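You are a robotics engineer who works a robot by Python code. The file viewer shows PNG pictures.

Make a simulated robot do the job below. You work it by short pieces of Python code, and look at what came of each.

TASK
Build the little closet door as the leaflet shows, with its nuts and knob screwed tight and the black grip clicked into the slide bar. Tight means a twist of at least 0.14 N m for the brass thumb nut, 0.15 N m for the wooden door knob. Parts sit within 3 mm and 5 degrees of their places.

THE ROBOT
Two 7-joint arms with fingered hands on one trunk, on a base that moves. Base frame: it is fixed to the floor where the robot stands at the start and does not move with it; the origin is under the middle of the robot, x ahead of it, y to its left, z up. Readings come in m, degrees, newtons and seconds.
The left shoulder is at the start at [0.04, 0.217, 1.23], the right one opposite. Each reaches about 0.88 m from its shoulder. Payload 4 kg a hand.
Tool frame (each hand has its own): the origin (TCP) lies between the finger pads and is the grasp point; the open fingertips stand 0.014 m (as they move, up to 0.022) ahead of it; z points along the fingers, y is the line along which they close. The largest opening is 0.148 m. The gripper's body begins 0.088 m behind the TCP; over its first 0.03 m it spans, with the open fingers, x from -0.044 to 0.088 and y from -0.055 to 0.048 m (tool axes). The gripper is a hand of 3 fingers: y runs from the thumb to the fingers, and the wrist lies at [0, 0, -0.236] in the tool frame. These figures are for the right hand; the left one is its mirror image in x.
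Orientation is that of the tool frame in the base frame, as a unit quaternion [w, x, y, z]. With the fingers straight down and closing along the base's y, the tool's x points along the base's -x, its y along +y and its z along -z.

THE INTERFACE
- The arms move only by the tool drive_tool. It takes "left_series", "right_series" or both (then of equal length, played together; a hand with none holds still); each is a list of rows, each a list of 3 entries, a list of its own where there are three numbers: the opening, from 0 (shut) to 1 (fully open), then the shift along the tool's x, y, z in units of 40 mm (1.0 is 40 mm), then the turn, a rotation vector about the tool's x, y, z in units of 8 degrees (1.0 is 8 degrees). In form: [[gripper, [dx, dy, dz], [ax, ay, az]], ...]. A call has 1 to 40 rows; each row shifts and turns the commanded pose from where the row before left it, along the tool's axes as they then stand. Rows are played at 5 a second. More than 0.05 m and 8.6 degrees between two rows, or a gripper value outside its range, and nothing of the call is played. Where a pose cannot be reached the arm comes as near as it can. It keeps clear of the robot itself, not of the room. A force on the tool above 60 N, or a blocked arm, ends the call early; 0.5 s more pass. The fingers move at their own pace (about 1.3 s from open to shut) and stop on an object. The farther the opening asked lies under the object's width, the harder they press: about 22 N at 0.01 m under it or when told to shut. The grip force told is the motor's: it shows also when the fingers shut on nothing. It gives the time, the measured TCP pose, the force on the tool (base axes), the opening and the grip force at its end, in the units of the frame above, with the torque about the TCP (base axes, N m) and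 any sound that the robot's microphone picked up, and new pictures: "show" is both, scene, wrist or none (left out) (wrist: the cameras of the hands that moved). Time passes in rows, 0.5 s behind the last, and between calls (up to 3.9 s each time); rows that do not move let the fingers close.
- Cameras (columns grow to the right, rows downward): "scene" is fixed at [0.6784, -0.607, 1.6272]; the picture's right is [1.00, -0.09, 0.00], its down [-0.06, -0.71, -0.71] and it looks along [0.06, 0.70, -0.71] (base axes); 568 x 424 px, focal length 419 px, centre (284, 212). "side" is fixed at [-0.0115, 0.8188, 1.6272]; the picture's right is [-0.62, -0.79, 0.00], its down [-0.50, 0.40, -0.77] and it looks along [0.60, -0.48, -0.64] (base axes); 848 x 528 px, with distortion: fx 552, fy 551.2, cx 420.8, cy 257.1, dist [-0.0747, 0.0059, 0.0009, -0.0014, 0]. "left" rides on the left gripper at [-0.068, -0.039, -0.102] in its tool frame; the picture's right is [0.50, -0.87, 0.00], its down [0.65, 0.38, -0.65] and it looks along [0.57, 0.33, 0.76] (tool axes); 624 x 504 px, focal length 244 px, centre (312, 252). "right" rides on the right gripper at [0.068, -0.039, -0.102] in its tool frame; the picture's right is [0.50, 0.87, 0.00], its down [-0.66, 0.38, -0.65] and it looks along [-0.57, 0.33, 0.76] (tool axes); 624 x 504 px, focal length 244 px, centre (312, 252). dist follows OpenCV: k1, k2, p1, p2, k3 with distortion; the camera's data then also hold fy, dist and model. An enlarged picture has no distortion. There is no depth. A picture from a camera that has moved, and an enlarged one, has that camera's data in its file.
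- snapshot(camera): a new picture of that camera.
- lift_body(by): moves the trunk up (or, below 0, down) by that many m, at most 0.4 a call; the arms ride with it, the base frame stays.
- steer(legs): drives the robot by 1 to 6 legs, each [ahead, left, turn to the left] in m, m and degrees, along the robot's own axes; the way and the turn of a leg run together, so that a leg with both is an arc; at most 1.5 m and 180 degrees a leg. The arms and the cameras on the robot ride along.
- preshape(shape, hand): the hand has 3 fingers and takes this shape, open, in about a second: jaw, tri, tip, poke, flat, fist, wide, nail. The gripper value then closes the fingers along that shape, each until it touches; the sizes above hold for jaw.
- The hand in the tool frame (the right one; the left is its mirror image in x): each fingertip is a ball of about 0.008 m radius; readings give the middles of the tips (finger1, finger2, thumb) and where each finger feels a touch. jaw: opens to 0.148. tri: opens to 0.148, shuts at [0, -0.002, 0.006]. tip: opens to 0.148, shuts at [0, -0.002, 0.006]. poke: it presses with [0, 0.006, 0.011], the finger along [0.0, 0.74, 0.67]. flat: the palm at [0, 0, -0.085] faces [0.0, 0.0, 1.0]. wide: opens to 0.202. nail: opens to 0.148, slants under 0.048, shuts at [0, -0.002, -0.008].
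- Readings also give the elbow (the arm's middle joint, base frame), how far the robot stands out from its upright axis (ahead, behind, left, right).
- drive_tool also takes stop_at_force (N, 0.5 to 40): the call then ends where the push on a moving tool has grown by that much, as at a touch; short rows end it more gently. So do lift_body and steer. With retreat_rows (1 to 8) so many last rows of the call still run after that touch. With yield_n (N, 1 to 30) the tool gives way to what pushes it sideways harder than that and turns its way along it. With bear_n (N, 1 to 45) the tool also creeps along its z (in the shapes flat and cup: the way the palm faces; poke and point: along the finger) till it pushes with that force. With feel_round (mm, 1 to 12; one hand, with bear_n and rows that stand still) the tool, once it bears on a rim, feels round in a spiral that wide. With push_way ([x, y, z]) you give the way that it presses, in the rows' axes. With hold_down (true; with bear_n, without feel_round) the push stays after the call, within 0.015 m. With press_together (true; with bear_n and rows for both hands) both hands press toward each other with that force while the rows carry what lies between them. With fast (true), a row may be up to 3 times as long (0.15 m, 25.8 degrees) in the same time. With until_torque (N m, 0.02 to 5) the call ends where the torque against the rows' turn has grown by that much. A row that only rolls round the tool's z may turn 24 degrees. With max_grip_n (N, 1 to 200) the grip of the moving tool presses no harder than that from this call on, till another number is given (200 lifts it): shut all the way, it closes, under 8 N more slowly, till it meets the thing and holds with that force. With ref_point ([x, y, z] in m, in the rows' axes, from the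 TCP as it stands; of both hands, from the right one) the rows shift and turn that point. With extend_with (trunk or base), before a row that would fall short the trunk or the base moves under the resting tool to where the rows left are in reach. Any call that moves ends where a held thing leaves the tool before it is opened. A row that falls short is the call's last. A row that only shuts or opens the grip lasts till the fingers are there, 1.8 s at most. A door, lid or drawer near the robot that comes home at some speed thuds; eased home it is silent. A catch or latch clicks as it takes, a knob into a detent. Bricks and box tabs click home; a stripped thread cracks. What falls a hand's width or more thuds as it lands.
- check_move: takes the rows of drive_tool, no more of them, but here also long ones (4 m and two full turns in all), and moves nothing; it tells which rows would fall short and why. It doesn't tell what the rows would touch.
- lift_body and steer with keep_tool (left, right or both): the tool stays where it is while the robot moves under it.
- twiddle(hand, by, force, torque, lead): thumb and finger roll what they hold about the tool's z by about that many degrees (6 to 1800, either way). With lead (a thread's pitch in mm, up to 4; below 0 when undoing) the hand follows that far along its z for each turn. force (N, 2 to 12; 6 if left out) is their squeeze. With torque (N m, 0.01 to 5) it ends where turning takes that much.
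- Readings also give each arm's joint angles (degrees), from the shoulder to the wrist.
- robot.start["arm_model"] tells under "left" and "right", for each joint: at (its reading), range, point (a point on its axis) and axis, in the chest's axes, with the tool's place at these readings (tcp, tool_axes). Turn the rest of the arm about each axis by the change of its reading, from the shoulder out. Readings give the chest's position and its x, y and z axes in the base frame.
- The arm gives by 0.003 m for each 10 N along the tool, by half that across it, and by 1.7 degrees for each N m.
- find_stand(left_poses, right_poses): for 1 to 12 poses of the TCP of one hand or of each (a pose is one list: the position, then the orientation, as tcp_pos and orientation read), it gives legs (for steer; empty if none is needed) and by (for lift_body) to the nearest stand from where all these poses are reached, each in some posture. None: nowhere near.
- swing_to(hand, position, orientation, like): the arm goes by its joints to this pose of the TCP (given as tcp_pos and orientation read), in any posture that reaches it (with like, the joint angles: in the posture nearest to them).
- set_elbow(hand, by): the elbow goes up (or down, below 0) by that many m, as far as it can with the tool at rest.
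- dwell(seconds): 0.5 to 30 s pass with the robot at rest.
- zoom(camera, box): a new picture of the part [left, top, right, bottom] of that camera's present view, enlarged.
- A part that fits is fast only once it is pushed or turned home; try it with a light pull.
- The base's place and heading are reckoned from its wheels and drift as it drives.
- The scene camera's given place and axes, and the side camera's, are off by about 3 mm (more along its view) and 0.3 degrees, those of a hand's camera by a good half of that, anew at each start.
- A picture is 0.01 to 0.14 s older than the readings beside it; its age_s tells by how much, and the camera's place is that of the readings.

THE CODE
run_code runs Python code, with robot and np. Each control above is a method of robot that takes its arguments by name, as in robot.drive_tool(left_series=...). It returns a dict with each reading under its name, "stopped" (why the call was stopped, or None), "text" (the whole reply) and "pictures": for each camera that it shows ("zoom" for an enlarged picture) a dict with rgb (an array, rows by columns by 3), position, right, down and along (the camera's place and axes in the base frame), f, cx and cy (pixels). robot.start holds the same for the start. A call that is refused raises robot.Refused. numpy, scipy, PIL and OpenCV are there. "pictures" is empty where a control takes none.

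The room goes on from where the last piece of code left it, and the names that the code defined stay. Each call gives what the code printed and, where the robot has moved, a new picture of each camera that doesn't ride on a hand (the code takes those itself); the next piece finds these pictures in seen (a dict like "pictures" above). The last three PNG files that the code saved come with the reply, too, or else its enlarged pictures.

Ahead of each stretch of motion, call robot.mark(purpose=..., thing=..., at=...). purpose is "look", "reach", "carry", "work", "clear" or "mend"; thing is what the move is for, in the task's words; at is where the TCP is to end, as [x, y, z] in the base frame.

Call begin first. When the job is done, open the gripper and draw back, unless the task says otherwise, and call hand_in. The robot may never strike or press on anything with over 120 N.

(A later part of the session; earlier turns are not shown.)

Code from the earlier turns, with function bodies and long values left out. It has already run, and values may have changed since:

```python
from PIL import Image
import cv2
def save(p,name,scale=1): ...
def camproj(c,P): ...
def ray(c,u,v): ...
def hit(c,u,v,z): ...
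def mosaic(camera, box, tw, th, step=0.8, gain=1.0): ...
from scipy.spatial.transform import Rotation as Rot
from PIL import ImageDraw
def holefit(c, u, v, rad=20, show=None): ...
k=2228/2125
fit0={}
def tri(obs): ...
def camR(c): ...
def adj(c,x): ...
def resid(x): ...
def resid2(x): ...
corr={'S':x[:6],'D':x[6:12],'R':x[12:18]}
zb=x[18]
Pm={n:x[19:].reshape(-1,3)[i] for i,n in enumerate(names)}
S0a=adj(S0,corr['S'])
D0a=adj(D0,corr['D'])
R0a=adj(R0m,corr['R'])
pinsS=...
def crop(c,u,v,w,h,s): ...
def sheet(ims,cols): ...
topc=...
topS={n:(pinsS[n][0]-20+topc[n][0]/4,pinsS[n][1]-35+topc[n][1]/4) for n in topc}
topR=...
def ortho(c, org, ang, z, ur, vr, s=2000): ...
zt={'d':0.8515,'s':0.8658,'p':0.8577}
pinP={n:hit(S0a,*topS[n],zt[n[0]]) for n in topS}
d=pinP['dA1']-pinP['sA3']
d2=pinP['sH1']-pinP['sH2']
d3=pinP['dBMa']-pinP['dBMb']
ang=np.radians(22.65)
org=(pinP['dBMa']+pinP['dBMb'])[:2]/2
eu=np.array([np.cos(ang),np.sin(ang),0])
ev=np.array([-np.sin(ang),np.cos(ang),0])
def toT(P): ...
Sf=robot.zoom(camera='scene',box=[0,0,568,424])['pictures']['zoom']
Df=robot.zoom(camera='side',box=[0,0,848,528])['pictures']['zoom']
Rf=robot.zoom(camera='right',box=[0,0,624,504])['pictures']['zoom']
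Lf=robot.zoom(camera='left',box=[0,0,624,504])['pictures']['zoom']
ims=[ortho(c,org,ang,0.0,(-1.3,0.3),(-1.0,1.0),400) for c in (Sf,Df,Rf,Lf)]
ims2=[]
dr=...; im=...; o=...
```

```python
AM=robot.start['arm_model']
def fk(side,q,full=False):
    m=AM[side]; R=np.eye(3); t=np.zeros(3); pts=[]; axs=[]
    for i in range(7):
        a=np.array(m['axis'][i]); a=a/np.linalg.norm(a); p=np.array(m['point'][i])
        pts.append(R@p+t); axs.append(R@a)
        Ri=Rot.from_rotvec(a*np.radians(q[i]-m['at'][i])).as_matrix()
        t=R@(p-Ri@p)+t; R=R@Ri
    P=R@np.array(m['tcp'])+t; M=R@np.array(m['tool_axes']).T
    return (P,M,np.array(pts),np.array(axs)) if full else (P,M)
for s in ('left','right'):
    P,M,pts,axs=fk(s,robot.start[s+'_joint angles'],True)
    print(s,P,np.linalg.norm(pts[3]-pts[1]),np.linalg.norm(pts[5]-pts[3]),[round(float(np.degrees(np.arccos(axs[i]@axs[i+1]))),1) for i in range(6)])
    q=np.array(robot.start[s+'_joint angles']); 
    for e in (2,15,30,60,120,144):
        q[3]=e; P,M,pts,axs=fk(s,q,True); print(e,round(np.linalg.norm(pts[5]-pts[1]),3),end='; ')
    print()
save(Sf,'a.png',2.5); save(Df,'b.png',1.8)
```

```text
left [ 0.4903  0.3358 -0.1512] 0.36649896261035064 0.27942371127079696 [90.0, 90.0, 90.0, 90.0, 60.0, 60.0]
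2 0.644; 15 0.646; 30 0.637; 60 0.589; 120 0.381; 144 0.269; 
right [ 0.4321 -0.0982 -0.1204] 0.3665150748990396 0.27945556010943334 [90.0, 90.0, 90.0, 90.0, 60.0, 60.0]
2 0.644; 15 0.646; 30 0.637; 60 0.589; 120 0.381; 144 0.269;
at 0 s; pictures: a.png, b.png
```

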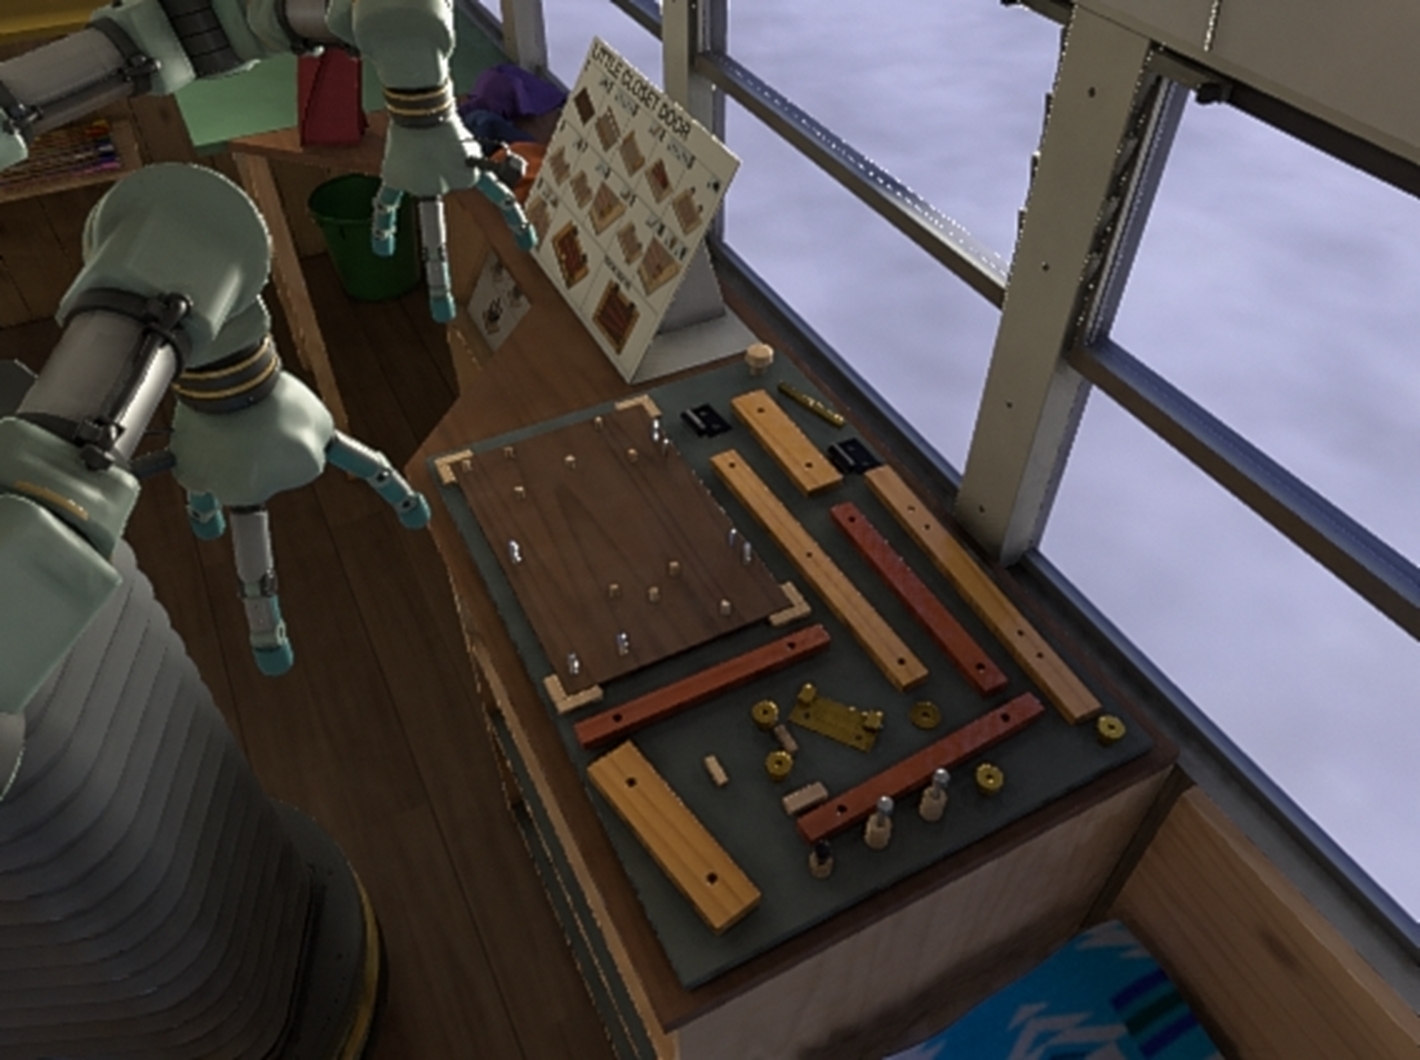

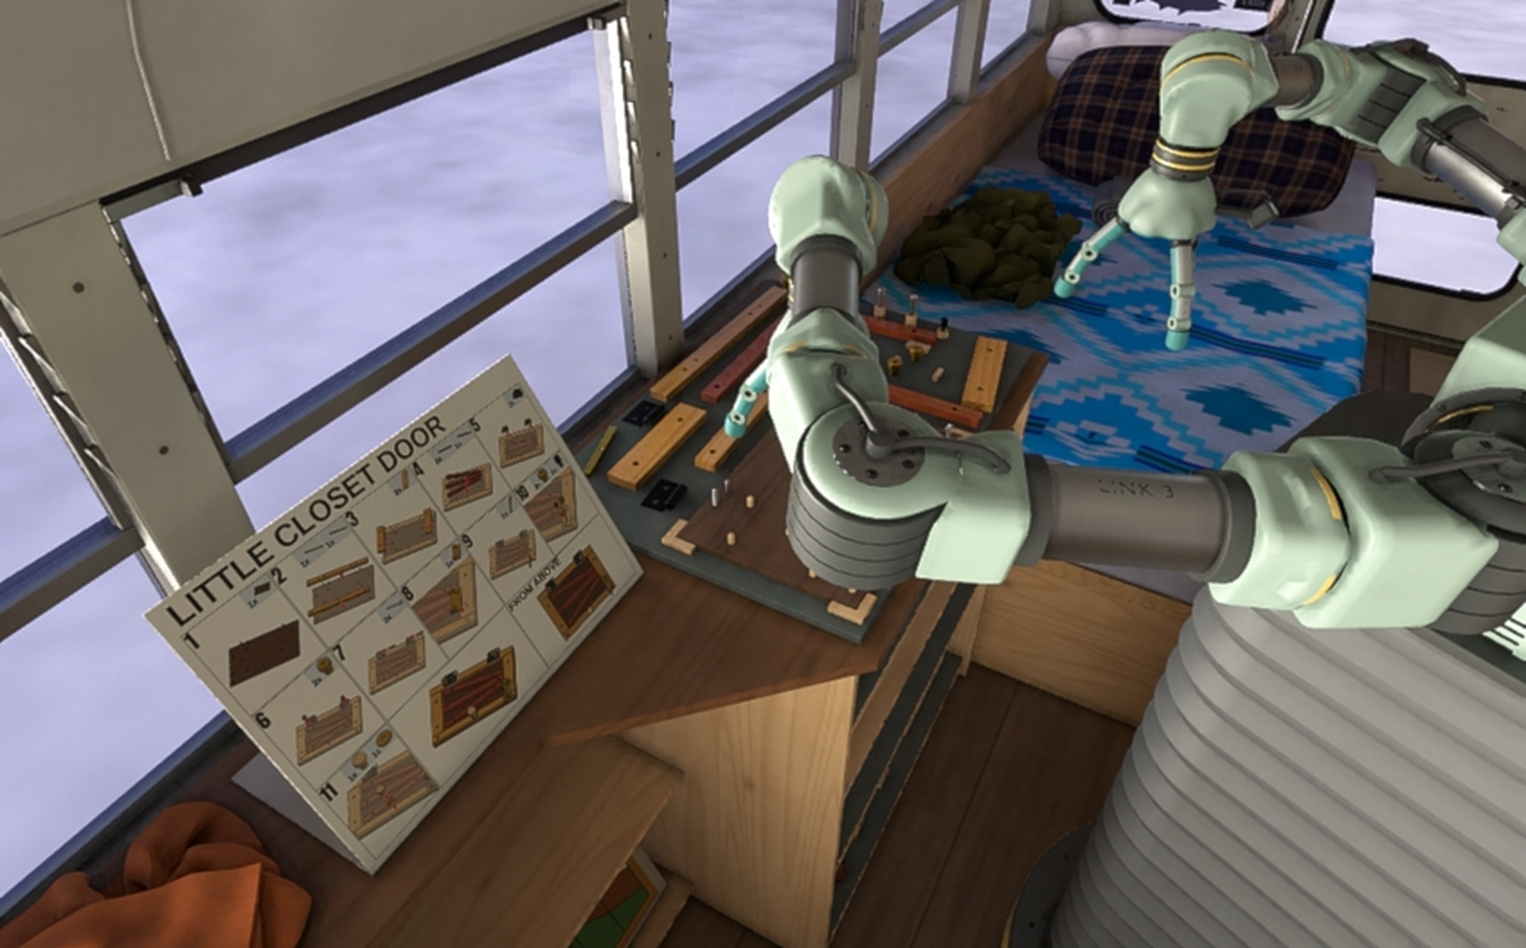

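```python
Sfa=adj(Sf,corr['S']); Dfa=adj(Df,corr['D'])
for n,(a,b) in dict(scr1=((982,510),(659,366)),scr2=((1009,405),(665,255)),scr3=((1045,267),(659,154)),scr4=((1091,92),(655,35)),
   leafTR=((740,160),(509,353)),leafBR=((630,382),(644,572)),leafTL=((596,37),(144,614))).items():
    P,r=tri([(Sfa,np.array(a)/2.5),(Dfa,np.array(b)/1.8)]); print(n,toT(P),r)
# pillar screws from mosaics
P,r=tri([(S0a,(1375,476)),(D0a,(329*k,256*k))]); print(toT(P),r)
P,r=tri([(S0a,(1442,223)),(R0a,(760,973))]); print(toT(P),r)
def hitU(c,u,v,uu):
    d=ray(c,u,v); t=(uu-toT(c['position'])[0])/(d@eu); return toT(c['position']+t*d)
for uu in (0.35,0.37): print([hitU(Sfa,a/2.5,b/2.5,uu) for a,b in [(955,512),(1003,562),(1075,5),(1150,45),(1075,355)]])
```

```text
scr1 [ 0.3718 -0.1489  0.8205] [9.49 9.49]
scr2 [ 0.3538 -0.171   0.9982] [0.41 0.41]
scr3 [ 0.3529 -0.1711  1.1484] [0.01 0.01]
scr4 [ 0.3493 -0.1741  1.2997] [0.51 0.51]
leafTR [0.2791 0.237  1.0843] [0.21 0.21]
leafBR [0.1293 0.2379 0.8249] [1.44 1.44]
leafTL [0.2825 0.6549 1.0811] [1.05 1.05]
[ 0.3541 -0.1705  0.8581] [0.34 0.34]
[ 0.3908 -0.144   0.8947] [56.25 56.25]
[array([ 0.35  , -0.1384,  0.8276]), array([ 0.35  , -0.2214,  0.8267]), array([ 0.35  , -0.137 ,  1.3506]), array([ 0.35  , -0.215 ,  1.3479]), array([ 0.35  , -0.2318,  1.0965])]
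[array([ 0.37  , -0.1189,  0.8018]), array([ 0.37  , -0.2046,  0.8009]), array([ 0.37  , -0.1175,  1.3417]), array([ 0.37  , -0.198 ,  1.3389]), array([ 0.37  , -0.2153,  1.0794])]
at 0 s; pictures: none, as the robot has not moved
```

```python
def rodr(a,t):
    K=np.array([[0,-a[2],a[1]],[a[2],0,-a[0]],[-a[1],a[0],0]]); return np.eye(3)+np.sin(t)*K+(1-np.cos(t))*K@K
for s in AM:
    AM[s]['A']=np.array(AM[s]['axis'])/np.linalg.norm(AM[s]['axis'],axis=1)[:,None]; AM[s]['P']=np.array(AM[s]['point'])
def fk(side,q,full=False):
    m=AM[side]; R=np.eye(3); t=np.zeros(3); pts=[]; axs=[]
    for i in range(7):
        a=m['A'][i]; p=m['P'][i]
        pts.append(R@p+t); axs.append(R@a)
        Ri=rodr(a,np.radians(q[i]-m['at'][i])); t=R@(p-Ri@p)+t; R=R@Ri
    P=R@np.array(m['tcp'])+t; M=R@np.array(m['tool_axes']).T
    return (P,M,np.array(pts),np.array(axs)) if full else (P,M)
def ik(side,P,M,q0,qref=None,it=60):
    rg=np.array(AM[side]['range']); q=np.array(q0,float); mid=rg.mean(1); half=(rg[:,1]-rg[:,0])/2
    for k_ in range(it):
        p,m,pts,axs=fk(side,q,True)
        e=np.r_[P-p,Rot.from_matrix(M@m.T).as_rotvec()*0.3]
        J=np.vstack([np.cross(axs,p-pts).T,axs.T*0.3])
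        Ji=J.T@np.linalg.inv(J@J.T+1e-4*np.eye(6))
        g=-((q-mid)/half)**5*0.3 if qref is None else -np.radians(q-qref)*0.2
        dq=Ji@e+(np.eye(7)-Ji@J)@g*(k_<it-10)
        dq*=min(1,0.3/max(np.abs(dq).max(),1e-9))
        q=np.clip(q+np.degrees(dq),rg[:,0]+2,rg[:,1]-2)
    p,m=fk(side,q); return q,np.linalg.norm(P-p)+0.3*np.linalg.norm(Rot.from_matrix(M@m.T).as_rotvec())
def Rz(d): return rodr(np.array([0,0,1.]),np.radians(d))
def down(yaw):
    # tool z down, tool y (thumb->fingers) at angle yaw in the given frame
    y=np.array([np.cos(np.radians(yaw)),np.sin(np.radians(yaw)),0]); z=np.array([0,0,-1.]); return np.stack([np.cross(y,z),y,z],1)
pts_=dict(stA=(0.165,-0.133),stAt=(-0.105,0),stB=(0.294,-0.28),stBt=(0.105,-0.045),r1=(0.237,0.04),r1t=(0,0.1575),r2=(-0.097,-0.346),r2t=(0,-0.1575),b1=(0,-0.227),b2=(0.128,-0.39),h1=(0.18,0.12),h2=(0.30,-0.015),n4=(0.289,-0.44),bar=(0.30,0.085),knob=(0.28,0.175),nutT=(-0.105,-0.1575),barT=(-0.17,-0.14),grip=(0,-0.425))
def evalstand(side,cu,cv,th):
    out=[]
    for n,(u,v) in pts_.items():
        best=[]
        for zc in (1.10,1.228,1.32):
            P=Rz(-th)@np.array([u-cu,v-cv,0.845-zc])-[0.0068,0,0]
            q,e=ik(side,P,down(-th),AM[side]['at'])
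            rg=np.array(AM[side]['range'])[:6]
            best.append('%3d'%np.min(np.minimum(q[:6]-rg[:,0],rg[:,1]-q[:6])) if e<0.002 else '  x')
        out.append(n+':'+','.join(best))
    print(side,cu,cv,th,' | '.join(out))
evalstand('left',-0.445,-0.21,-55)
evalstand('right',-0.445,-0.04,50)
```

```text
left -0.445 -0.21 -55 stA: 30, 36, 46 | stAt:  x,  x,  x | stB: 40, 47, 46 | stBt: 18, 25, 35 | r1:  x, 45,  x | r1t:  x, 26,  x | r2:  x,  8, 10 | r2t:  x,  4, 11 | b1:  x,  7, 13 | b2: 43, 42, 42 | h1:  x,  x,  x | h2:  x,  x,  x | n4: 39, 24,  x | bar:  x,  x,  x | knob:  x,  x,  x | nutT:  x,  x,  x | barT:  x,  x,  x | grip: 26, 32, 30
right -0.445 -0.04 50 stA:  x,  x,  x | stAt:  x,  x,  x | stB:  x,  x,  x | stBt:  x,  x,  x | r1:  x,  x,  x | r1t:  x,  x,  x | r2:  x,  x,  x | r2t:  x,  x,  x | b1:  x,  x,  x | b2: 21, 17, 23 | h1:  x,  x,  x | h2:  x,  x,  x | n4: 44, 32,  x | bar:  x,  x,  x | knob:  x,  x,  x | nutT:  x,  x,  x | barT:  x,  x,  x | grip:  x,  x,  x
at 0 s; pictures: none, as the robot has not moved
```

```python
def pk1(a,p,q):
    p=p-a*(a@p); q=q-a*(a@q); return np.arctan2(a@np.cross(p,q),p@q)
def dec3(a1,a2,a3,R):
    # R = R(a1,t1) R(a2,t2) R(a3,t3)
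    p=a3; q=R@a3; c=a1@a2
    al=(c*(a2@p)-a1@q)/(c*c-1); be=(c*(a1@q)-a2@p)/(c*c-1); cr=np.cross(a1,a2)
    g2=(1-al*al-be*be-2*al*be*c)/(cr@cr)
    if g2<0: return []
    out=[]
    for g in (np.sqrt(g2),-np.sqrt(g2)):
        z=al*a1+be*a2+g*cr; t2=pk1(a2,p,z); t1=pk1(a1,z,q)
        R3=(rodr(a1,t1)@rodr(a2,t2)).T@R; v=np.cross(a3,a2); t3=pk1(a3,v,R3@v)
        out.append(np.degrees([t1,t2,t3]))
    return out
def wrap(a): return (a+180)%360-180
for s in AM:
    m=AM[s]; m['S']=m['P'][1]; m['W']=m['P'][5]; m['M0']=np.array(m['tool_axes']).T; U,_,Vt=np.linalg.svd(m['M0']); m['M0']=U@Vt
    m['wt']=m['M0'].T@(m['W']-np.array(m['tcp']))
    m['e']=np.linspace(12,144,265); m['We']=np.array([rodr(m['A'][3],np.radians(e-m['at'][3]))@(m['W']-m['P'][3])+m['P'][3] for e in m['e']]); m['de']=np.linalg.norm(m['We']-m['S'],axis=1)
def ikall(side,P,M,n=72):
    m=AM[side]; W=P+M@m['wt']; d=W-m['S']; L=np.linalg.norm(d)
    if L>m['de'][0] or L<m['de'][-1]: return []
    e=np.interp(-L,-m['de'],m['e']); R4=rodr(m['A'][3],np.radians(e-m['at'][3])); w0=R4@(m['W']-m['P'][3])+m['P'][3]-m['S']
    a=np.cross(w0,d); R0=rodr(a/np.linalg.norm(a),np.arctan2(np.linalg.norm(a),w0@d)); rg=np.array(m['range']); at=np.array(m['at']); out=[]
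    for ph in np.linspace(0,2*np.pi,n,endpoint=False):
        R=rodr(d/L,ph)@R0
        for t in dec3(*m['A'][:3],R):
            q123=wrap(t+at[:3])
            if np.any(q123<rg[:3,0]) or np.any(q123>rg[:3,1]): continue
            for t2 in dec3(*m['A'][4:],(R@R4).T@M@m['M0'].T):
                q=np.r_[q123,e,wrap(t2+at[4:])]
                out.append((q,np.minimum(q-rg[:,0],rg[:,1]-q),R@(m['P'][3]-m['S'])+m['S']))
    return out
def evalstand(side,cu,cv,th,pts=pts_,zs=(1.10,1.228,1.32)):
    out=[]
    for n,(u,v) in pts.items():
        best=[]
        for zc in zs:
            P=Rz(-th)@np.array([u-cu,v-cv,0.845-zc])-[0.0068,0,0]
            ss=[s for s in ikall(side,P,down(-th),36) if s[0][5]>0 and s[0][4]<0 and s[0][2]<0]
            best.append('%3d'%max(min(s[1][[0,1,2,3,4,5]]) for s in ss) if ss else '  x')
        out.append(n+':'+','.join(best))
    print(side,cu,cv,th,' | '.join(out))
P,M=fk('left',AM['left']['at']); print(min(np.abs(s[0]-AM['left']['at']).max() for s in ikall('left',P,M,360)))
evalstand('left',-0.445,-0.21,-55)
evalstand('right',-0.445,-0.04,50)
evalstand('left',-0.445,-0.1,0)
evalstand('right',-0.445,-0.1,0)
```

```text
0.0015503639659186774
left -0.445 -0.21 -55 stA: 30, 36, 44 | stAt:  x,  x,  x | stB: 40, 48, 46 | stBt: 18, 25, 35 | r1: 36, 45,  8 | r1t:  8, 25,  6 | r2:  0,  8, 13 | r2t:  x,  4, 11 | b1:  x,  7, 15 | b2: 39, 41, 38 | h1: 23, 37, 50 | h2: 47, 31, 50 | n4: 39, 24,  x | bar: 44, 52, 34 | knob: 39, 41,  x | nutT:  x,  x,-13 | barT:  x,  x,  x | grip: 26, 32, 31
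right -0.445 -0.04 50 stA: 32, 38, 42 | stAt:  x,  x,  1 | stB: 50, 60, 47 | stBt: 21, 28, 34 | r1: 39, 45, 50 | r1t: 27, 32, 31 | r2:  x,  4,  x | r2t:  x,  4, 12 | b1:  x,  6, 10 | b2: 21, 35, 48 | h1: 41, 41, 45 | h2: 41, 52, 43 | n4: 44, 32,  x | bar: 44, 43, 13 | knob: 39, 24,  x | nutT:  x,  x,-12 | barT:  x,  x,  x | grip: 10, 28, 15
left -0.445 -0.1 0 stA: 17, 12,  x | stAt: 10, 17, 20 | stB:  x,  x,  x | stBt: 39, 36, 33 | r1: 12,  x,  x | r1t: 29, 35, 32 | r2:  x,  x,  x | r2t: 28, 27, 24 | b1: 17, 16, 13 | b2:  x,  x,  x | h1: 44, 46, 33 | h2:  x,  x,  x | n4:  x,  x,  x | bar:  x,  x,  x | knob:  x,  x,  x | nutT: 27, 25, 22 | barT: 16, 23, 20 | grip:  x,  x,  x
right -0.445 -0.1 0 stA: 28, 25, 14 | stAt: 20, 20, 18 | stB:  x,  x,  x | stBt: 22, 20, 14 | r1:  x,  x,  x | r1t:  x,  x,  x | r2:  8, 15, 21 | r2t: 36, 34, 31 | b1: 31, 33, 31 | b2: 42, 41, 44 | h1:  x,  x,  x | h2:  x,  x,  x | n4:  x,  x,  x | bar:  x,  x,  x | knob:  x,  x,  x | nutT: 14, 21, 23 | barT:  5, 12, 15 | grip: 32, 34, 36
at 0 s; pictures: none, as the robot has not moved
```

```python
import time
t0=time.time()
xs=np.arange(-0.1,0.72,0.03); ys=np.arange(-0.88,0.45,0.03); zsL=(1.12,1.228,1.32)
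TAB=np.full((3,len(xs),len(ys)),-10.)
for kz,zc in enumerate(zsL):
    for i,x_ in enumerate(xs):
        for j,y_ in enumerate(ys):
            if np.hypot(x_,y_)<0.28 or np.hypot(x_-0.04,y_+0.217)>0.66: continue
            ss=[s for s in ikall('right',np.array([x_-0.0068,y_,0.845-zc]),down(0),14) if s[0][5]>0 and s[0][2]<-30 and s[2][2]>-0.12]
            if ss: TAB[kz,i,j]=max(min(s[1][:6]) for s in ss)
print(time.time()-t0)
from scipy.interpolate import RegularGridInterpolator as RGI
tb=RGI((xs,ys),TAB.max(0),bounds_error=False,fill_value=-10)
def marg(side,st,pts):
    pts=np.array(pts); q=(pts-st[:2])@Rz(st[2])[:2,:2]
    if side=='left': q=q*[1,-1]
    m=tb(q); dd=np.hypot(q[:,0]-0.04,q[:,1]+0.217)
    return np.minimum(m,(0.640-dd)*1000)
jobs=dict(stA=[(0.165,-0.133),(-0.105,0)],stB=[(0.294,-0.28),(0.105,-0.045)],r1=[(0.237,0.04),(0,0.1575),(-0.055,0.1575)],r2=[(-0.097,-0.346),(0,-0.1575),(-0.04,-0.1575)],
 b1=[(0,-0.227),(-0.05,0)],b2=[(0.128,-0.39),(0.05,0)],bM=[(0.233,-0.22),(0,0),(0,-0.11)],h1=[(0.18,0.12),(0.105,0.095)],h2=[(0.30,-0.015),(0.105,-0.095)],
 n4=[(0.289,-0.44),(0.105,-0.11)],n3=[(0.163,-0.431),(0.105,0.11)],plate=[(0.09,-0.31),(-0.08,-0.15)],bar=[(0.30,0.085),(-0.16,-0.14)],n12=[(0.026,-0.286),(0.011,-0.337),(-0.105,-0.1575),(0,-0.425)],w=[(0.161,-0.345),(-0.105,0)],knob=[(0.28,0.175),(-0.105,0)])
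jn=list(jobs); sts=[np.array([cu,cv,th]) for cu in (-0.445,-0.47,-0.5) for cv in np.arange(-0.21,0.3,0.03) for th in range(-70,71,5)]
allp=np.vstack([jobs[n] for n in jn]); idx=np.cumsum([0]+[len(jobs[n]) for n in jn])
MM=np.array([[[ (m:=marg(s,st,allp))[idx[i]:idx[i+1]].min() if i==0 else m[idx[i]:idx[i+1]].min() for i in range(len(jn))] for s in ('left','right')] for st in sts])
B=MM.max(1)
def best(a,b):
    sc=B[:,a:b].min(1); i=sc.argmax(); print(jn[a],'..',jn[b-1],sts[i],round(sc[i],1),[(jn[j],'LR'[MM[i,:,j].argmax()],int(B[i,j])) for j in range(a,b)])
for a,b in [(0,16),(0,11),(0,9),(0,7),(11,16),(9,12),(9,16),(12,16),(7,16)]: best(a,b)
```

```text
10.539623022079468
stA .. knob [ -0.445  -0.12  -65.   ] -10.0 [('stA', 'L', -2), ('stB', 'L', 23), ('r1', 'L', 10), ('r2', 'L', 1), ('b1', 'L', -9), ('b2', 'L', 11), ('bM', 'L', -3), ('h1', 'L', 33), ('h2', 'L', 22), ('n4', 'L', -1), ('n3', 'L', 39), ('plate', 'L', -7), ('bar', 'L', -9), ('n12', 'L', -9), ('w', 'L', -2), ('knob', 'L', -2)]
stA .. n3 [-0.445 -0.03  35.   ] 5.3 [('stA', 'R', 12), ('stB', 'R', 30), ('r1', 'R', 31), ('r2', 'R', 5), ('b1', 'R', 13), ('b2', 'R', 25), ('bM', 'R', 15), ('h1', 'R', 32), ('h2', 'R', 28), ('n4', 'R', 9), ('n3', 'R', 32)]
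stA .. h2 [-0.47  0.   35.  ] 10.8 [('stA', 'R', 12), ('stB', 'R', 20), ('r1', 'R', 29), ('r2', 'R', 10), ('b1', 'R', 17), ('b2', 'R', 27), ('bM', 'R', 17), ('h1', 'R', 33), ('h2', 'R', 11)]
stA .. bM [-0.47 -0.03 30.  ] 13.7 [('stA', 'R', 17), ('stB', 'R', 13), ('r1', 'R', 27), ('r2', 'R', 14), ('b1', 'R', 19), ('b2', 'R', 31), ('bM', 'R', 20)]
plate .. knob [ -0.47  -0.12 -30.  ] 5.8 [('plate', 'L', 18), ('bar', 'L', 10), ('n12', 'L', 17), ('w', 'L', 5), ('knob', 'L', 5)]
n4 .. plate [-0.445 -0.21  35.   ] 17.1 [('n4', 'R', 31), ('n3', 'R', 23), ('plate', 'R', 17)]
n4 .. knob [ -0.445  -0.12  -65.   ] -10.0 [('n4', 'L', -1), ('n3', 'L', 39), ('plate', 'L', -7), ('bar', 'L', -9), ('n12', 'L', -9), ('w', 'L', -2), ('knob', 'L', -2)]
bar .. knob [ -0.47  -0.12 -30.  ] 5.8 [('bar', 'L', 10), ('n12', 'L', 17), ('w', 'L', 5), ('knob', 'L', 5)]
h1 .. knob [ -0.445  -0.12  -65.   ] -10.0 [('h1', 'L', 33), ('h2', 'L', 22), ('n4', 'L', -1), ('n3', 'L', 39), ('plate', 'L', -7), ('bar', 'L', -9), ('n12', 'L', -9), ('w', 'L', -2), ('knob', 'L', -2)]
at 0 s; pictures: none, as the robot has not moved
```

```python
a=robot.zoom(camera='scene',box=[20,60,200,290])['pictures']['zoom']
b=robot.zoom(camera='side',box=[580,10,750,200])['pictures']['zoom']
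c=robot.zoom(camera='scene',box=[130,0,230,135])['pictures']['zoom']
def gain(im,g): return np.clip(im*g,0,255).astype(np.uint8)
Image.fromarray(sheet([gain(a['rgb'],1.4),b['rgb'],gain(c['rgb'],1.4)],3)).save('a.png'); print(a['rgb'].shape,a['f'],b['rgb'].shape,b['f'],c['f'])
Hs=mosaic('scene',[55,150,185,280],94,70,gain=1.5); save(Hs,'b.png')
```

```text
(424, 568, 3) 772.0 (527, 848, 3) 1438.5 1315.3
at 0 s; pictures: b.png
```

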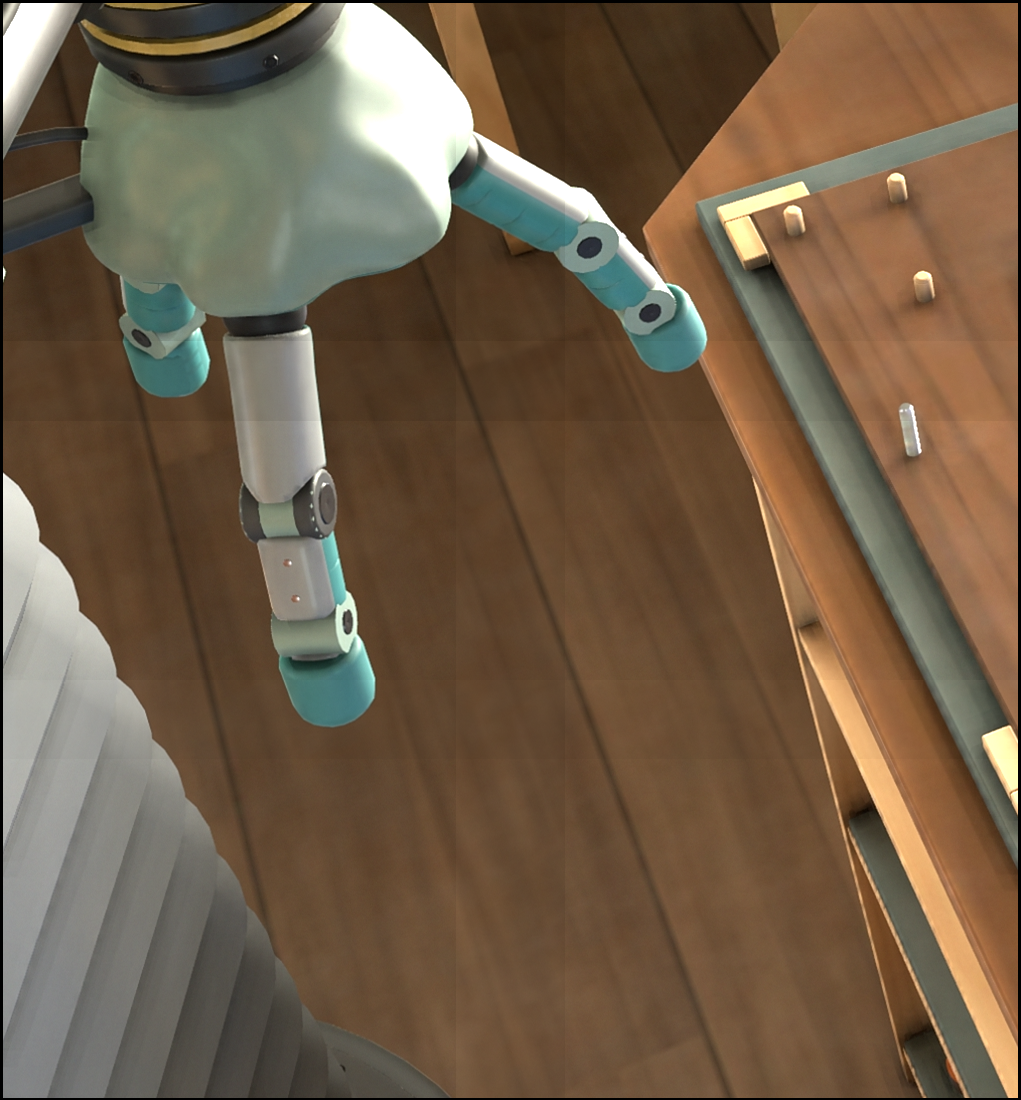

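```python
open('lib1.py','w').write('''
import numpy as np, cv2
from scipy import ndimage as ndi
from scipy.optimize import least_squares
from scipy.spatial import ConvexHull
from scipy.spatial.transform import Rotation as Rot
from PIL import Image, ImageDraw
def H4(R=None,t=(0,0,0)):
    T=np.eye(4); T[:3,3]=t
    if R is not None: T[:3,:3]=R
    return T
def inv(T): return H4(T[:3,:3].T,-T[:3,:3].T@T[:3,3])
def ap(T,P): return np.asarray(P,float)@T[:3,:3].T+T[:3,3]
def ex(x): return H4(Rot.from_rotvec(x[3:6]).as_matrix(),x[:3])
def lg(T): return np.r_[T[:3,3],Rot.from_matrix(T[:3,:3]).as_rotvec()]
def RZ(d): return Rot.from_euler('z',d,degrees=True).as_matrix()
def PL(u,v,z,yaw=0): return H4(RZ(yaw),(u,v,z))
def fmt(T):
    e=Rot.from_matrix(T[:3,:3]).as_euler('ZYX',degrees=True)
    return '[%.2f %.2f %.2f]mm yaw %.2f ry %.2f rx %.2f'%(*(T[:3,3]*1000),*e)
def camT(c):
    M=np.stack([c['right'],c['down'],c['along']],1); U,_,Vt=np.linalg.svd(M); return H4(U@Vt,c['position'])
def prj(c,Pc): return np.stack([c['cx']+c['f']*Pc[...,0]/Pc[...,2],c['cy']+c['f']*Pc[...,1]/Pc[...,2]],-1)
# primitives (object frame, m)
def seg(a,b,faces=None,w=1): return ('seg',np.array(a,float),np.array(b,float),faces,w)
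def circ(c,r,ax=(0,0,1),w=1,both=False): return ('circ',np.array(c,float),r,np.array(ax,float),w,both)
def rev(c,prof,ax=(0,0,1),w=1,n=48): return ('rev',np.array(c,float),prof,np.array(ax,float),w,n)
def box(x0,x1,y0,y1,z0,z1,bottom=True,w=1):
    E=np.eye(3); o=[]
    for y,ny in ((y0,-1),(y1,1)):
        o.append(seg((x0,y,z1),(x1,y,z1),[E[2],ny*E[1]],w))
        if bottom: o.append(seg((x0,y,z0),(x1,y,z0),[-E[2],ny*E[1]],w*0.5))
    for x,nx in ((x0,-1),(x1,1)):
        o.append(seg((x,y0,z1),(x,y1,z1),[E[2],nx*E[0]],w))
        if bottom: o.append(seg((x,y0,z0),(x,y1,z0),[-E[2],nx*E[0]],w*0.5))
        for y,ny in ((y0,-1),(y1,1)):
            if bottom: o.append(seg((x,y,z0),(x,y,z1),[nx*E[0],ny*E[1]],w*0.5))
    return o
def basis(ax):
    ax=ax/np.linalg.norm(ax); a=np.cross(ax,[0.,1,0] if abs(ax[1])<0.9 else [1.,0,0]); a/=np.linalg.norm(a); return a,np.cross(ax,a),ax
def samples(model,c,Tco,sp=5):
    cam=inv(Tco)[:3,3]; PP=[];QQ=[];WW=[];II=[]
    for k,p in enumerate(model):
        if p[0]=='seg':
            _,a,b,faces,w=p
            if faces is not None and not any((cam-a)@f>0 for f in faces): continue
            dz=max(0.08,np.linalg.norm((a+b)/2-cam)); L=np.linalg.norm(b-a); n=int(np.clip(L*c['f']/dz/sp/2.5,3,90))
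            m=min(0.0012/L,0.25); t=np.linspace(m,1-m,n)[:,None]; P=a+t*(b-a); Q=P+(b-a)/L*1e-4
        elif p[0]=='circ':
            _,ce,r,ax,w,both=p; e1,e2,e3=basis(ax)
            if not both and (cam-ce)@e3<=0: continue
            n=int(np.clip(2*np.pi*r*c['f']/np.linalg.norm(ce-cam)/sp*1.5,16,60)); t=np.linspace(0,2*np.pi,n,endpoint=False)[:,None]
            P=ce+r*(np.cos(t)*e1+np.sin(t)*e2); Q=P+1e-4*(-np.sin(t)*e1+np.cos(t)*e2)
        else:
            _,ce,prof,ax,w,nn=p; e1,e2,e3=basis(ax); t=np.linspace(0,2*np.pi,nn,endpoint=False)[:,None]
            V=np.vstack([ce+h*e3+r*(np.cos(t)*e1+np.sin(t)*e2) for r,h in prof]); Vc=ap(Tco,V)
            if Vc[:,2].min()<0.02: continue
            uv=prj(c,Vc); hv=ConvexHull(uv).vertices; hv=np.r_[hv,hv[0]]
            s=np.r_[0,np.cumsum(np.linalg.norm(np.diff(uv[hv],axis=0),axis=1))]; n=int(np.clip(s[-1]/sp*1.3,20,80)); ss=(np.arange(n)+.5)/n*s[-1]
            f=lambda z: np.stack([np.interp(z,s,V[hv][:,i]) for i in range(3)],1)
            P=f(ss); Q=P+(f(ss+0.5)-f(ss-0.5))*0.5
        PP.append(P);QQ.append(Q);WW.append(np.full(len(P),w,float));II.append(np.full(len(P),k))
    if not PP: return np.zeros((0,3)),np.zeros((0,2)),np.zeros((0,2)),np.zeros(0),np.zeros(0,int)
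    P=np.vstack(PP);Q=np.vstack(QQ);W=np.concatenate(WW);I=np.concatenate(II)
    Pc=ap(Tco,P); ok=Pc[:,2]>0.02; P,Q,W,I,Pc=P[ok],Q[ok],W[ok],I[ok],Pc[ok]
    uv=prj(c,Pc); t=prj(c,ap(Tco,Q))-uv; t/=np.linalg.norm(t,axis=1)[:,None]+1e-12; N=np.stack([-t[:,1],t[:,0]],1)
    h,w_=c['rgb'].shape[:2]; ok=(uv[:,0]>8)&(uv[:,0]<w_-8)&(uv[:,1]>8)&(uv[:,1]<h-8)
    if 'mask' in c: ok[ok]&=~c['mask'][uv[ok,1].astype(int),uv[ok,0].astype(int)]
    return P[ok],uv[ok],N[ok],W[ok],I[ok]
def search(c,uv,N,rng):
    if 'g' not in c: c['g']=cv2.GaussianBlur(np.sqrt(c['rgb'].astype(np.float32)*255),(0,0),0.8)
    s=np.arange(-rng-1,rng+1.01,0.5,dtype=np.float32); T=np.stack([N[:,1],-N[:,0]],1); V=0
    for o in (-1.2,0,1.2):
        X=(uv[:,None,0]+o*T[:,None,0]+N[:,None,0]*s-0.5).astype(np.float32); Y=(uv[:,None,1]+o*T[:,None,1]+N[:,None,1]*s-0.5).astype(np.float32)
        V=V+cv2.remap(c['g'],X,Y,cv2.INTER_CUBIC,borderMode=cv2.BORDER_REPLICATE)/3
    G=np.linalg.norm(V[:,2:]-V[:,:-2],axis=2); s=s[1:-1]
    pk=np.zeros_like(G); pk[:,1:-1]=np.where((G[:,1:-1]>=G[:,2:])&(G[:,1:-1]>=G[:,:-2]),G[:,1:-1],0)
    k=(np.sqrt(pk)*np.exp(-0.5*(s/(rng*0.9))**2)).argmax(1); i=np.arange(len(k)); g=pk[i,k]; k=np.clip(k,1,len(s)-2)
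    a,b,d=G[i,k-1],G[i,k],G[i,k+1]; off=np.clip(0.5*(a-d)/np.minimum(a-2*b+d,-1e-6),-1,1)
    return s[k]+0.5*off,g
def efit(items,x0,prior=None,rngs=(10,6,4,2.5,2.5),gmin=4,sig=0.5,cov=False):
    """items: list of (picture, model or fn(x)->model, fn(x)->T cam<-object)"""
    x=np.array(x0,float)
    for rng in rngs:
        D=[]
        for c,mod,fn in items:
            m=mod(x) if callable(mod) else mod
            P,uv,N,W,I=samples(m,c,fn(x))
            if len(P)==0: continue
            d,g=search(c,uv,N,rng); ok=g>gmin
            D.append((c,fn,P[ok],(uv+N*d[:,None])[ok],N[ok],(W*np.clip(g/12,0.3,1))[ok]))
        def res(x):
            r=np.concatenate([np.sum((prj(c,ap(fn(x),P))-m)*N,1) for c,fn,P,m,N,W in D]); return r
        Wt=np.concatenate([d[5] for d in D]); sc=max(sig,rng*0.2)
        for it in range(8):
            r=res(x); J=np.stack([(res(x+e*1e-6)-r)/1e-6 for e in np.eye(len(x))],1)
            w=Wt/(1+(r/(sc*(2 if it<2 else 1)))**2)/sig**2/4
            A=J.T@(J*w[:,None]); b=-J.T@(r*w)
            if prior is not None:
                pr=prior(x); Jp=np.stack([(prior(x+e*1e-6)-pr)/1e-6 for e in np.eye(len(x))],1); A=A+Jp.T@Jp; b=b-Jp.T@pr
            x=x+np.linalg.solve(A+1e-9*np.eye(len(x)),b)
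    r=res(x); info=dict(n=len(r),inl=round(float(np.mean(np.abs(r)<1)),2),med=round(float(np.median(np.abs(r))),2),sd=np.sqrt(np.diag(np.linalg.inv(A+1e-9*np.eye(len(x))))))
    return x,info
def overlay(c,lst,box=None,s=1,g=1.0):
    if box is None: box=(0,0,c['rgb'].shape[1],c['rgb'].shape[0])
    M=np.array([[1/s,0,box[0]+0.5/s-0.5],[0,1/s,box[1]+0.5/s-0.5]])
    src=c['rgb'] if s>=1 else cv2.GaussianBlur(c['rgb'],(0,0),0.35/s)
    im=cv2.warpAffine(src,M,(int((box[2]-box[0])*s),int((box[3]-box[1])*s)),flags=cv2.INTER_CUBIC|cv2.WARP_INVERSE_MAP)
    im=(255*np.clip(im/255.,0,1)**(1/g)).astype(np.uint8)
    for k,(m,T) in enumerate(lst):
        P,uv,N,W,I=samples(m,c,T,sp=4/min(s,1.5))
        for p in (uv-box[:2])*s-0.5: cv2.circle(im,(int(p[0]*16),int(p[1]*16)),12,[(0,255,0),(0,255,255),(255,0,255),(255,255,0)][k%4],-1,cv2.LINE_AA,4)
    return im
def around(c,Tco,P,half):
    Pc=ap(Tco,P); u,v=prj(c,Pc); h=half*c['f']/Pc[2]; return (u-h,v-h,u+h,v+h)
def ov(c,lst,P,half,size=400,g=1.2,T=None):
    b=around(c,lst[0][1] if T is None else T,P,half); return overlay(c,lst,b,size/(b[2]-b[0])+1e-9,g)
''')
exec(open('lib1.py').read())
SZ={'scene':(568,424),'side':(848,528),'left':(624,504),'right':(624,504)}
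def mosaic(camera,box=None,zoom=3.0):
    Wd,Hd=SZ[camera]; tw,th=int(round(Wd/zoom)),int(round(Hd/zoom))
    if box is None: box=(0,0,Wd,Hd)
    box=[int(max(0,box[0])),int(max(0,box[1])),int(min(Wd,box[2])),int(min(Hd,box[3]))]
    def grid(a,b,t,m):
        n=max(1,int(np.ceil((b-a-t)/(t*0.9)))+1)
        return [int(np.clip(x,0,m-t)) for x in (np.linspace(a,b-t,n) if n>1 else [(a+b-t)/2])]
    T=[robot.zoom(camera=camera,box=[x,y,x+tw,y+th])['pictures']['zoom'] for y in grid(box[1],box[3],th,Hd) for x in grid(box[0],box[2],tw,Wd)]
    if len(T)==1: return dict(T[0])
    f=T[0]['f']
    x0=min(-t['cx']/t['f'] for t in T); y0=min(-t['cy']/t['f'] for t in T)
    x1=max((t['rgb'].shape[1]-t['cx'])/t['f'] for t in T); y1=max((t['rgb'].shape[0]-t['cy'])/t['f'] for t in T)
    W=int((x1-x0)*f); H=int((y1-y0)*f); cx=-x0*f; cy=-y0*f
    out=np.zeros((H,W,3),np.float32); wt=np.zeros((H,W,1),np.float32)
    for t in T:
        s=t['f']/f; h,w=t['rgb'].shape[:2]
        ox=max(0,int(cx-t['cx']/s)-2); oy=max(0,int(cy-t['cy']/s)-2); ww=min(W-ox,int(w/s)+5); hh=min(H-oy,int(h/s)+5)
        M=np.array([[s,0,t['cx']+(ox+0.5-cx)*s-0.5],[0,s,t['cy']+(oy+0.5-cy)*s-0.5]])
        im=cv2.warpAffine(t['rgb'].astype(np.float32),M,(ww,hh),flags=cv2.INTER_CUBIC|cv2.WARP_INVERSE_MAP,borderMode=cv2.BORDER_REPLICATE)
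        m=np.outer(np.minimum(np.minimum(np.arange(h),np.arange(h)[::-1])+.1,50),np.minimum(np.minimum(np.arange(w),np.arange(w)[::-1])+.1,50)).astype(np.float32)
        m=cv2.warpAffine(m,M,(ww,hh),flags=cv2.INTER_LINEAR|cv2.WARP_INVERSE_MAP)[...,None]
        out[oy:oy+hh,ox:ox+ww]+=im*m; wt[oy:oy+hh,ox:ox+ww]+=m
    c=dict(T[0]); c['rgb']=np.clip(out/np.maximum(wt,1e-6),0,255).astype(np.uint8); c['cx']=cx; c['cy']=cy
    return c
TB0=inv(PL(org[0],org[1],0,np.degrees(ang)))   # base -> table
t0=time.time(); S1=mosaic('scene',[165,125,470,400],6); print(time.time()-t0)
CS=TB0@camT(S0a); CD=TB0@camT(D0a); CR0=TB0@camT(R0a)
R1=mosaic('right',[160,195,470,360],6); D1=mosaic('side',[315,140,600,370],6); L1=mosaic('left',[100,0,480,180],4)
DOW={'dA1':(-105,157.5),'dR1a':(-55,157.5),'dR1b':(55,157.5),'dB1a':(-67.13,88.35),'dBMa':(0,110),'dB2a':(67.13,88.35),'dB1b':(-32.75,-88.35),'dBMb':(0,-110),'dB2b':(32.75,-88.35),'dR2b':(55,-157.5)}
STUD={'sH1':(105,110),'sH2':(105,-110),'sK':(-105,0),'sR2':(-55,-157.5),'sA3':(-105,-157.5)}
HP={'pH1':(105,80),'pH2':(105,-80)}
def dowel(n,h=0.012): return rev((DOW[n][0]/1e3,DOW[n][1]/1e3,0),[(0.004,0),(0.004,h-0.0015),(0.0027,h)])
def stud(n,z0=0,h=0.026): return rev((STUD[n][0]/1e3,STUD[n][1]/1e3,0),[(0.003,z0),(0.003,h-0.0015),(0.0017,h)])
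def hpin(n,z0=0,h=0.018): return rev((HP[n][0]/1e3,HP[n][1]/1e3,0),[(0.0025,z0),(0.0025,h-0.0015),(0.0012,h)])
panel0=[dowel(n) for n in DOW]+[stud(n) for n in STUD]+[hpin(n) for n in HP]+box(-.12,.12,-.18,.18,-0.01,0,bottom=False)
TP=PL(0,0,0.8398)
ims=[]
for c,C in ((S1,CS),(R1,CR0)):
    for P in [(0,-.11,.006),(-.055,-.1575,.013),(.105,.08,.009),(-.12,-.18,0)]:
        ims.append(ov(c,[(panel0,inv(C)@TP)],P,0.017,380))
Image.fromarray(sheet(ims,4)).save('a.png')
```

```text
8.213769912719727
at 0 s; pictures: a.png
```

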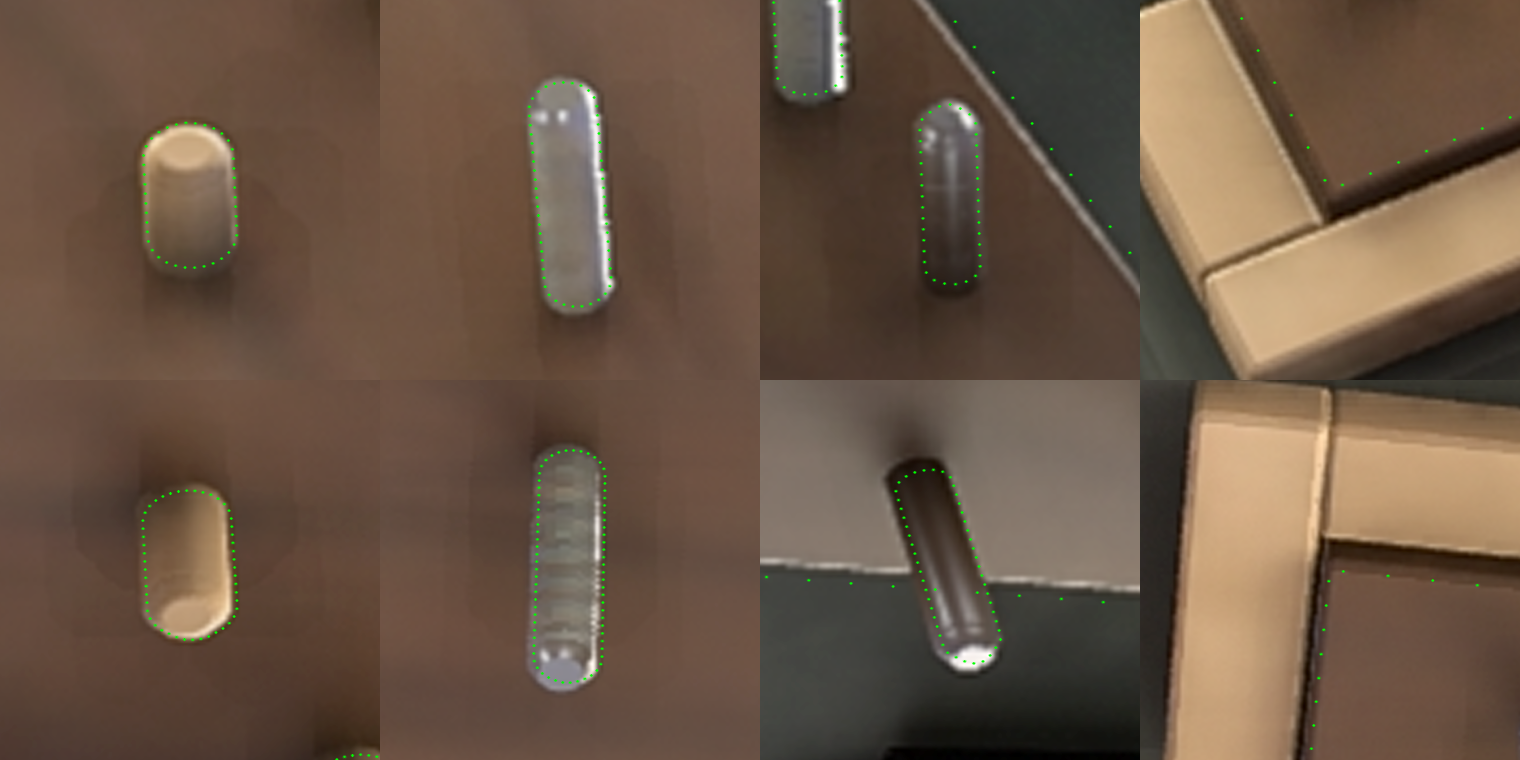

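```python
def dowel(n,h=0.0135): return rev((DOW[n][0]/1e3,DOW[n][1]/1e3,0),[(0.004,0),(0.004,h-0.0015),(0.0028,h)])
def stud(n,z0=0,h=0.028): return rev((STUD[n][0]/1e3,STUD[n][1]/1e3,0),[(0.003,z0),(0.003,h-0.0015),(0.0019,h)])
def hpin(n,z0=0,h=0.020): return rev((HP[n][0]/1e3,HP[n][1]/1e3,0),[(0.0029,z0),(0.0029,h-0.0018),(0.0015,h)])
panel0=[dowel(n) for n in DOW]+[stud(n) for n in STUD]+[hpin(n) for n in HP]+box(-.12,.12,-.18,.18,-0.01,0,bottom=False,w=0.4)
TP=PL(0,0,0.8379)
x_,info=efit([(c,panel0,(lambda x,C=C: inv(C)@TP@ex(x))) for c,C in ((S1,CS),(R1,CR0))],np.zeros(6),rngs=(5,3,2.5))
print(fmt(TP@ex(x_)),info)
PT={n:ap(TB0,Pm[n]) for n in Pm}
def pose2(a,b,z):
    d=PT[b]-PT[a]; m=(PT[a]+PT[b])/2; return PL(m[0],m[1],z,np.degrees(np.arctan2(d[1],d[0])))
ZT=0.8438
OB={'stA':pose2('sA3','sA1',ZT),'stB':pose2('sB4','sB1',ZT),'r1':pose2('r12','r11',ZT),'r2':pose2('r22','r21',ZT),'bM':pose2('bM2','bM1',ZT),'b1':pose2('b11','b12',ZT),'b2':pose2('b21','b22',ZT)}
def orthoT(c,C,T,xr,yr,s):
    xx,yy=np.meshgrid(np.arange(xr[0],xr[1],1/s)+.5/s,np.arange(yr[1],yr[0],-1/s)-.5/s)
    q=(prj(c,ap(inv(C)@T,np.stack([xx,yy,0*xx],-1)))-0.5).astype(np.float32)
    return cv2.remap(c['rgb'],q[...,0],q[...,1],cv2.INTER_CUBIC)
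def peaks(prof,x0,s,sg=1):
    g=np.linalg.norm(ndi.gaussian_filter1d(prof.astype(float),2,axis=0,order=1),axis=1); k=[i for i in range(1,len(g)-1) if g[i]>g[i-1] and g[i]>=g[i+1] and g[i]>0.22*g.max()]
    return [round((x0+sg*(i+.5)/s)*1000,1) for i in k]
for n,T in OB.items():
    for c,C in ((S1,CS),(R1,CR0)):
        a=orthoT(c,C,T,(-0.03,-0.01),(-0.03,0.03),10000).mean(1); L={'s':.18,'r':.09,'b':.13}[n[0]]
        b=orthoT(c,C,T,(L-0.01,L+0.01),(-0.005,0.005),10000).mean(0); d=orthoT(c,C,T,(-L-0.01,-L+0.01),(-0.005,0.005),10000).mean(0)
        print(n,peaks(a,0.03,10000,-1),peaks(b,L-0.01,10000),peaks(d,-L-0.01,10000))
for n in ('sA1','sA2','sA3','sB1','sB2','sB3','sB4','r11','r12','r21','r22','bM1','b11','b21','n1','w','p1'):
    c,ab,s=holefit(S1,*(fit0[n]['S']-0.5),rad=20); print(n,round(max(ab)*ap(inv(CS),PT[n])[2]/S1['f']*1000,2),end='; ')
```

```text
[-0.26 -0.52 838.77]mm yaw -0.00 ry 0.03 rx -0.05 {'n': 1330, 'inl': 0.84, 'med': 0.39, 'sd': array([0.    , 0.    , 0.0001, 0.0003, 0.0005, 0.0002])}
stA [14.5, -13.9, -14.7] [180.1] [-187.2, -179.9]
stA [14.4, -14.7] [180.1] [-180.2]
stB [23.6, 14.5, -14.6, -23.9] [178.8, 180.0] [-186.0, -180.2]
stB [14.5, -14.6] [179.0, 179.9] [-179.9]
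r1 [22.1, -21.0, -21.9] [89.2] [-89.4]
r1 [21.9, -21.8] [89.2] [-89.1]
r2 [25.9, 21.9, -21.4, -22.0] [88.5, 89.3] [-94.2, -89.1]
r2 [29.8, 21.9, -21.9] [88.7, 89.3, 90.8, 93.5] [-82.1, -80.7]
bM [12.9, -12.3, -13.0] [133.0, 134.0] [-134.2]
bM [12.9, -12.8] [121.7, 125.1, 131.8, 133.1, 139.8] [-134.1]
b1 [10.4, -10.6] [126.7, 127.5] [-139.8, -132.4, -130.0, -128.9, -127.5]
b1 [11.4, 10.4, 10.0, -10.7] [127.2] [-137.5, -136.2, -127.8, -127.0]
b2 [10.4, -10.5, -16.1, -21.5] [127.5, 138.7] [-132.4, -127.6]
b2 [18.5, 10.7, 10.0, -10.7] [127.4] [-127.6]
sA1 18.35; sA2 13.69; sA3 11.19; sB1 15.63; sB2 18.74; sB3 15.24; sB4 15.82; r11 17.3; r12 17.14; r21 9.2; r22 9.28; bM1 15.76; b11 9.19; b21 9.44; n1 13.77; w 12.72; p1 7.15;
at 0 s; pictures: none, as the robot has not moved
```

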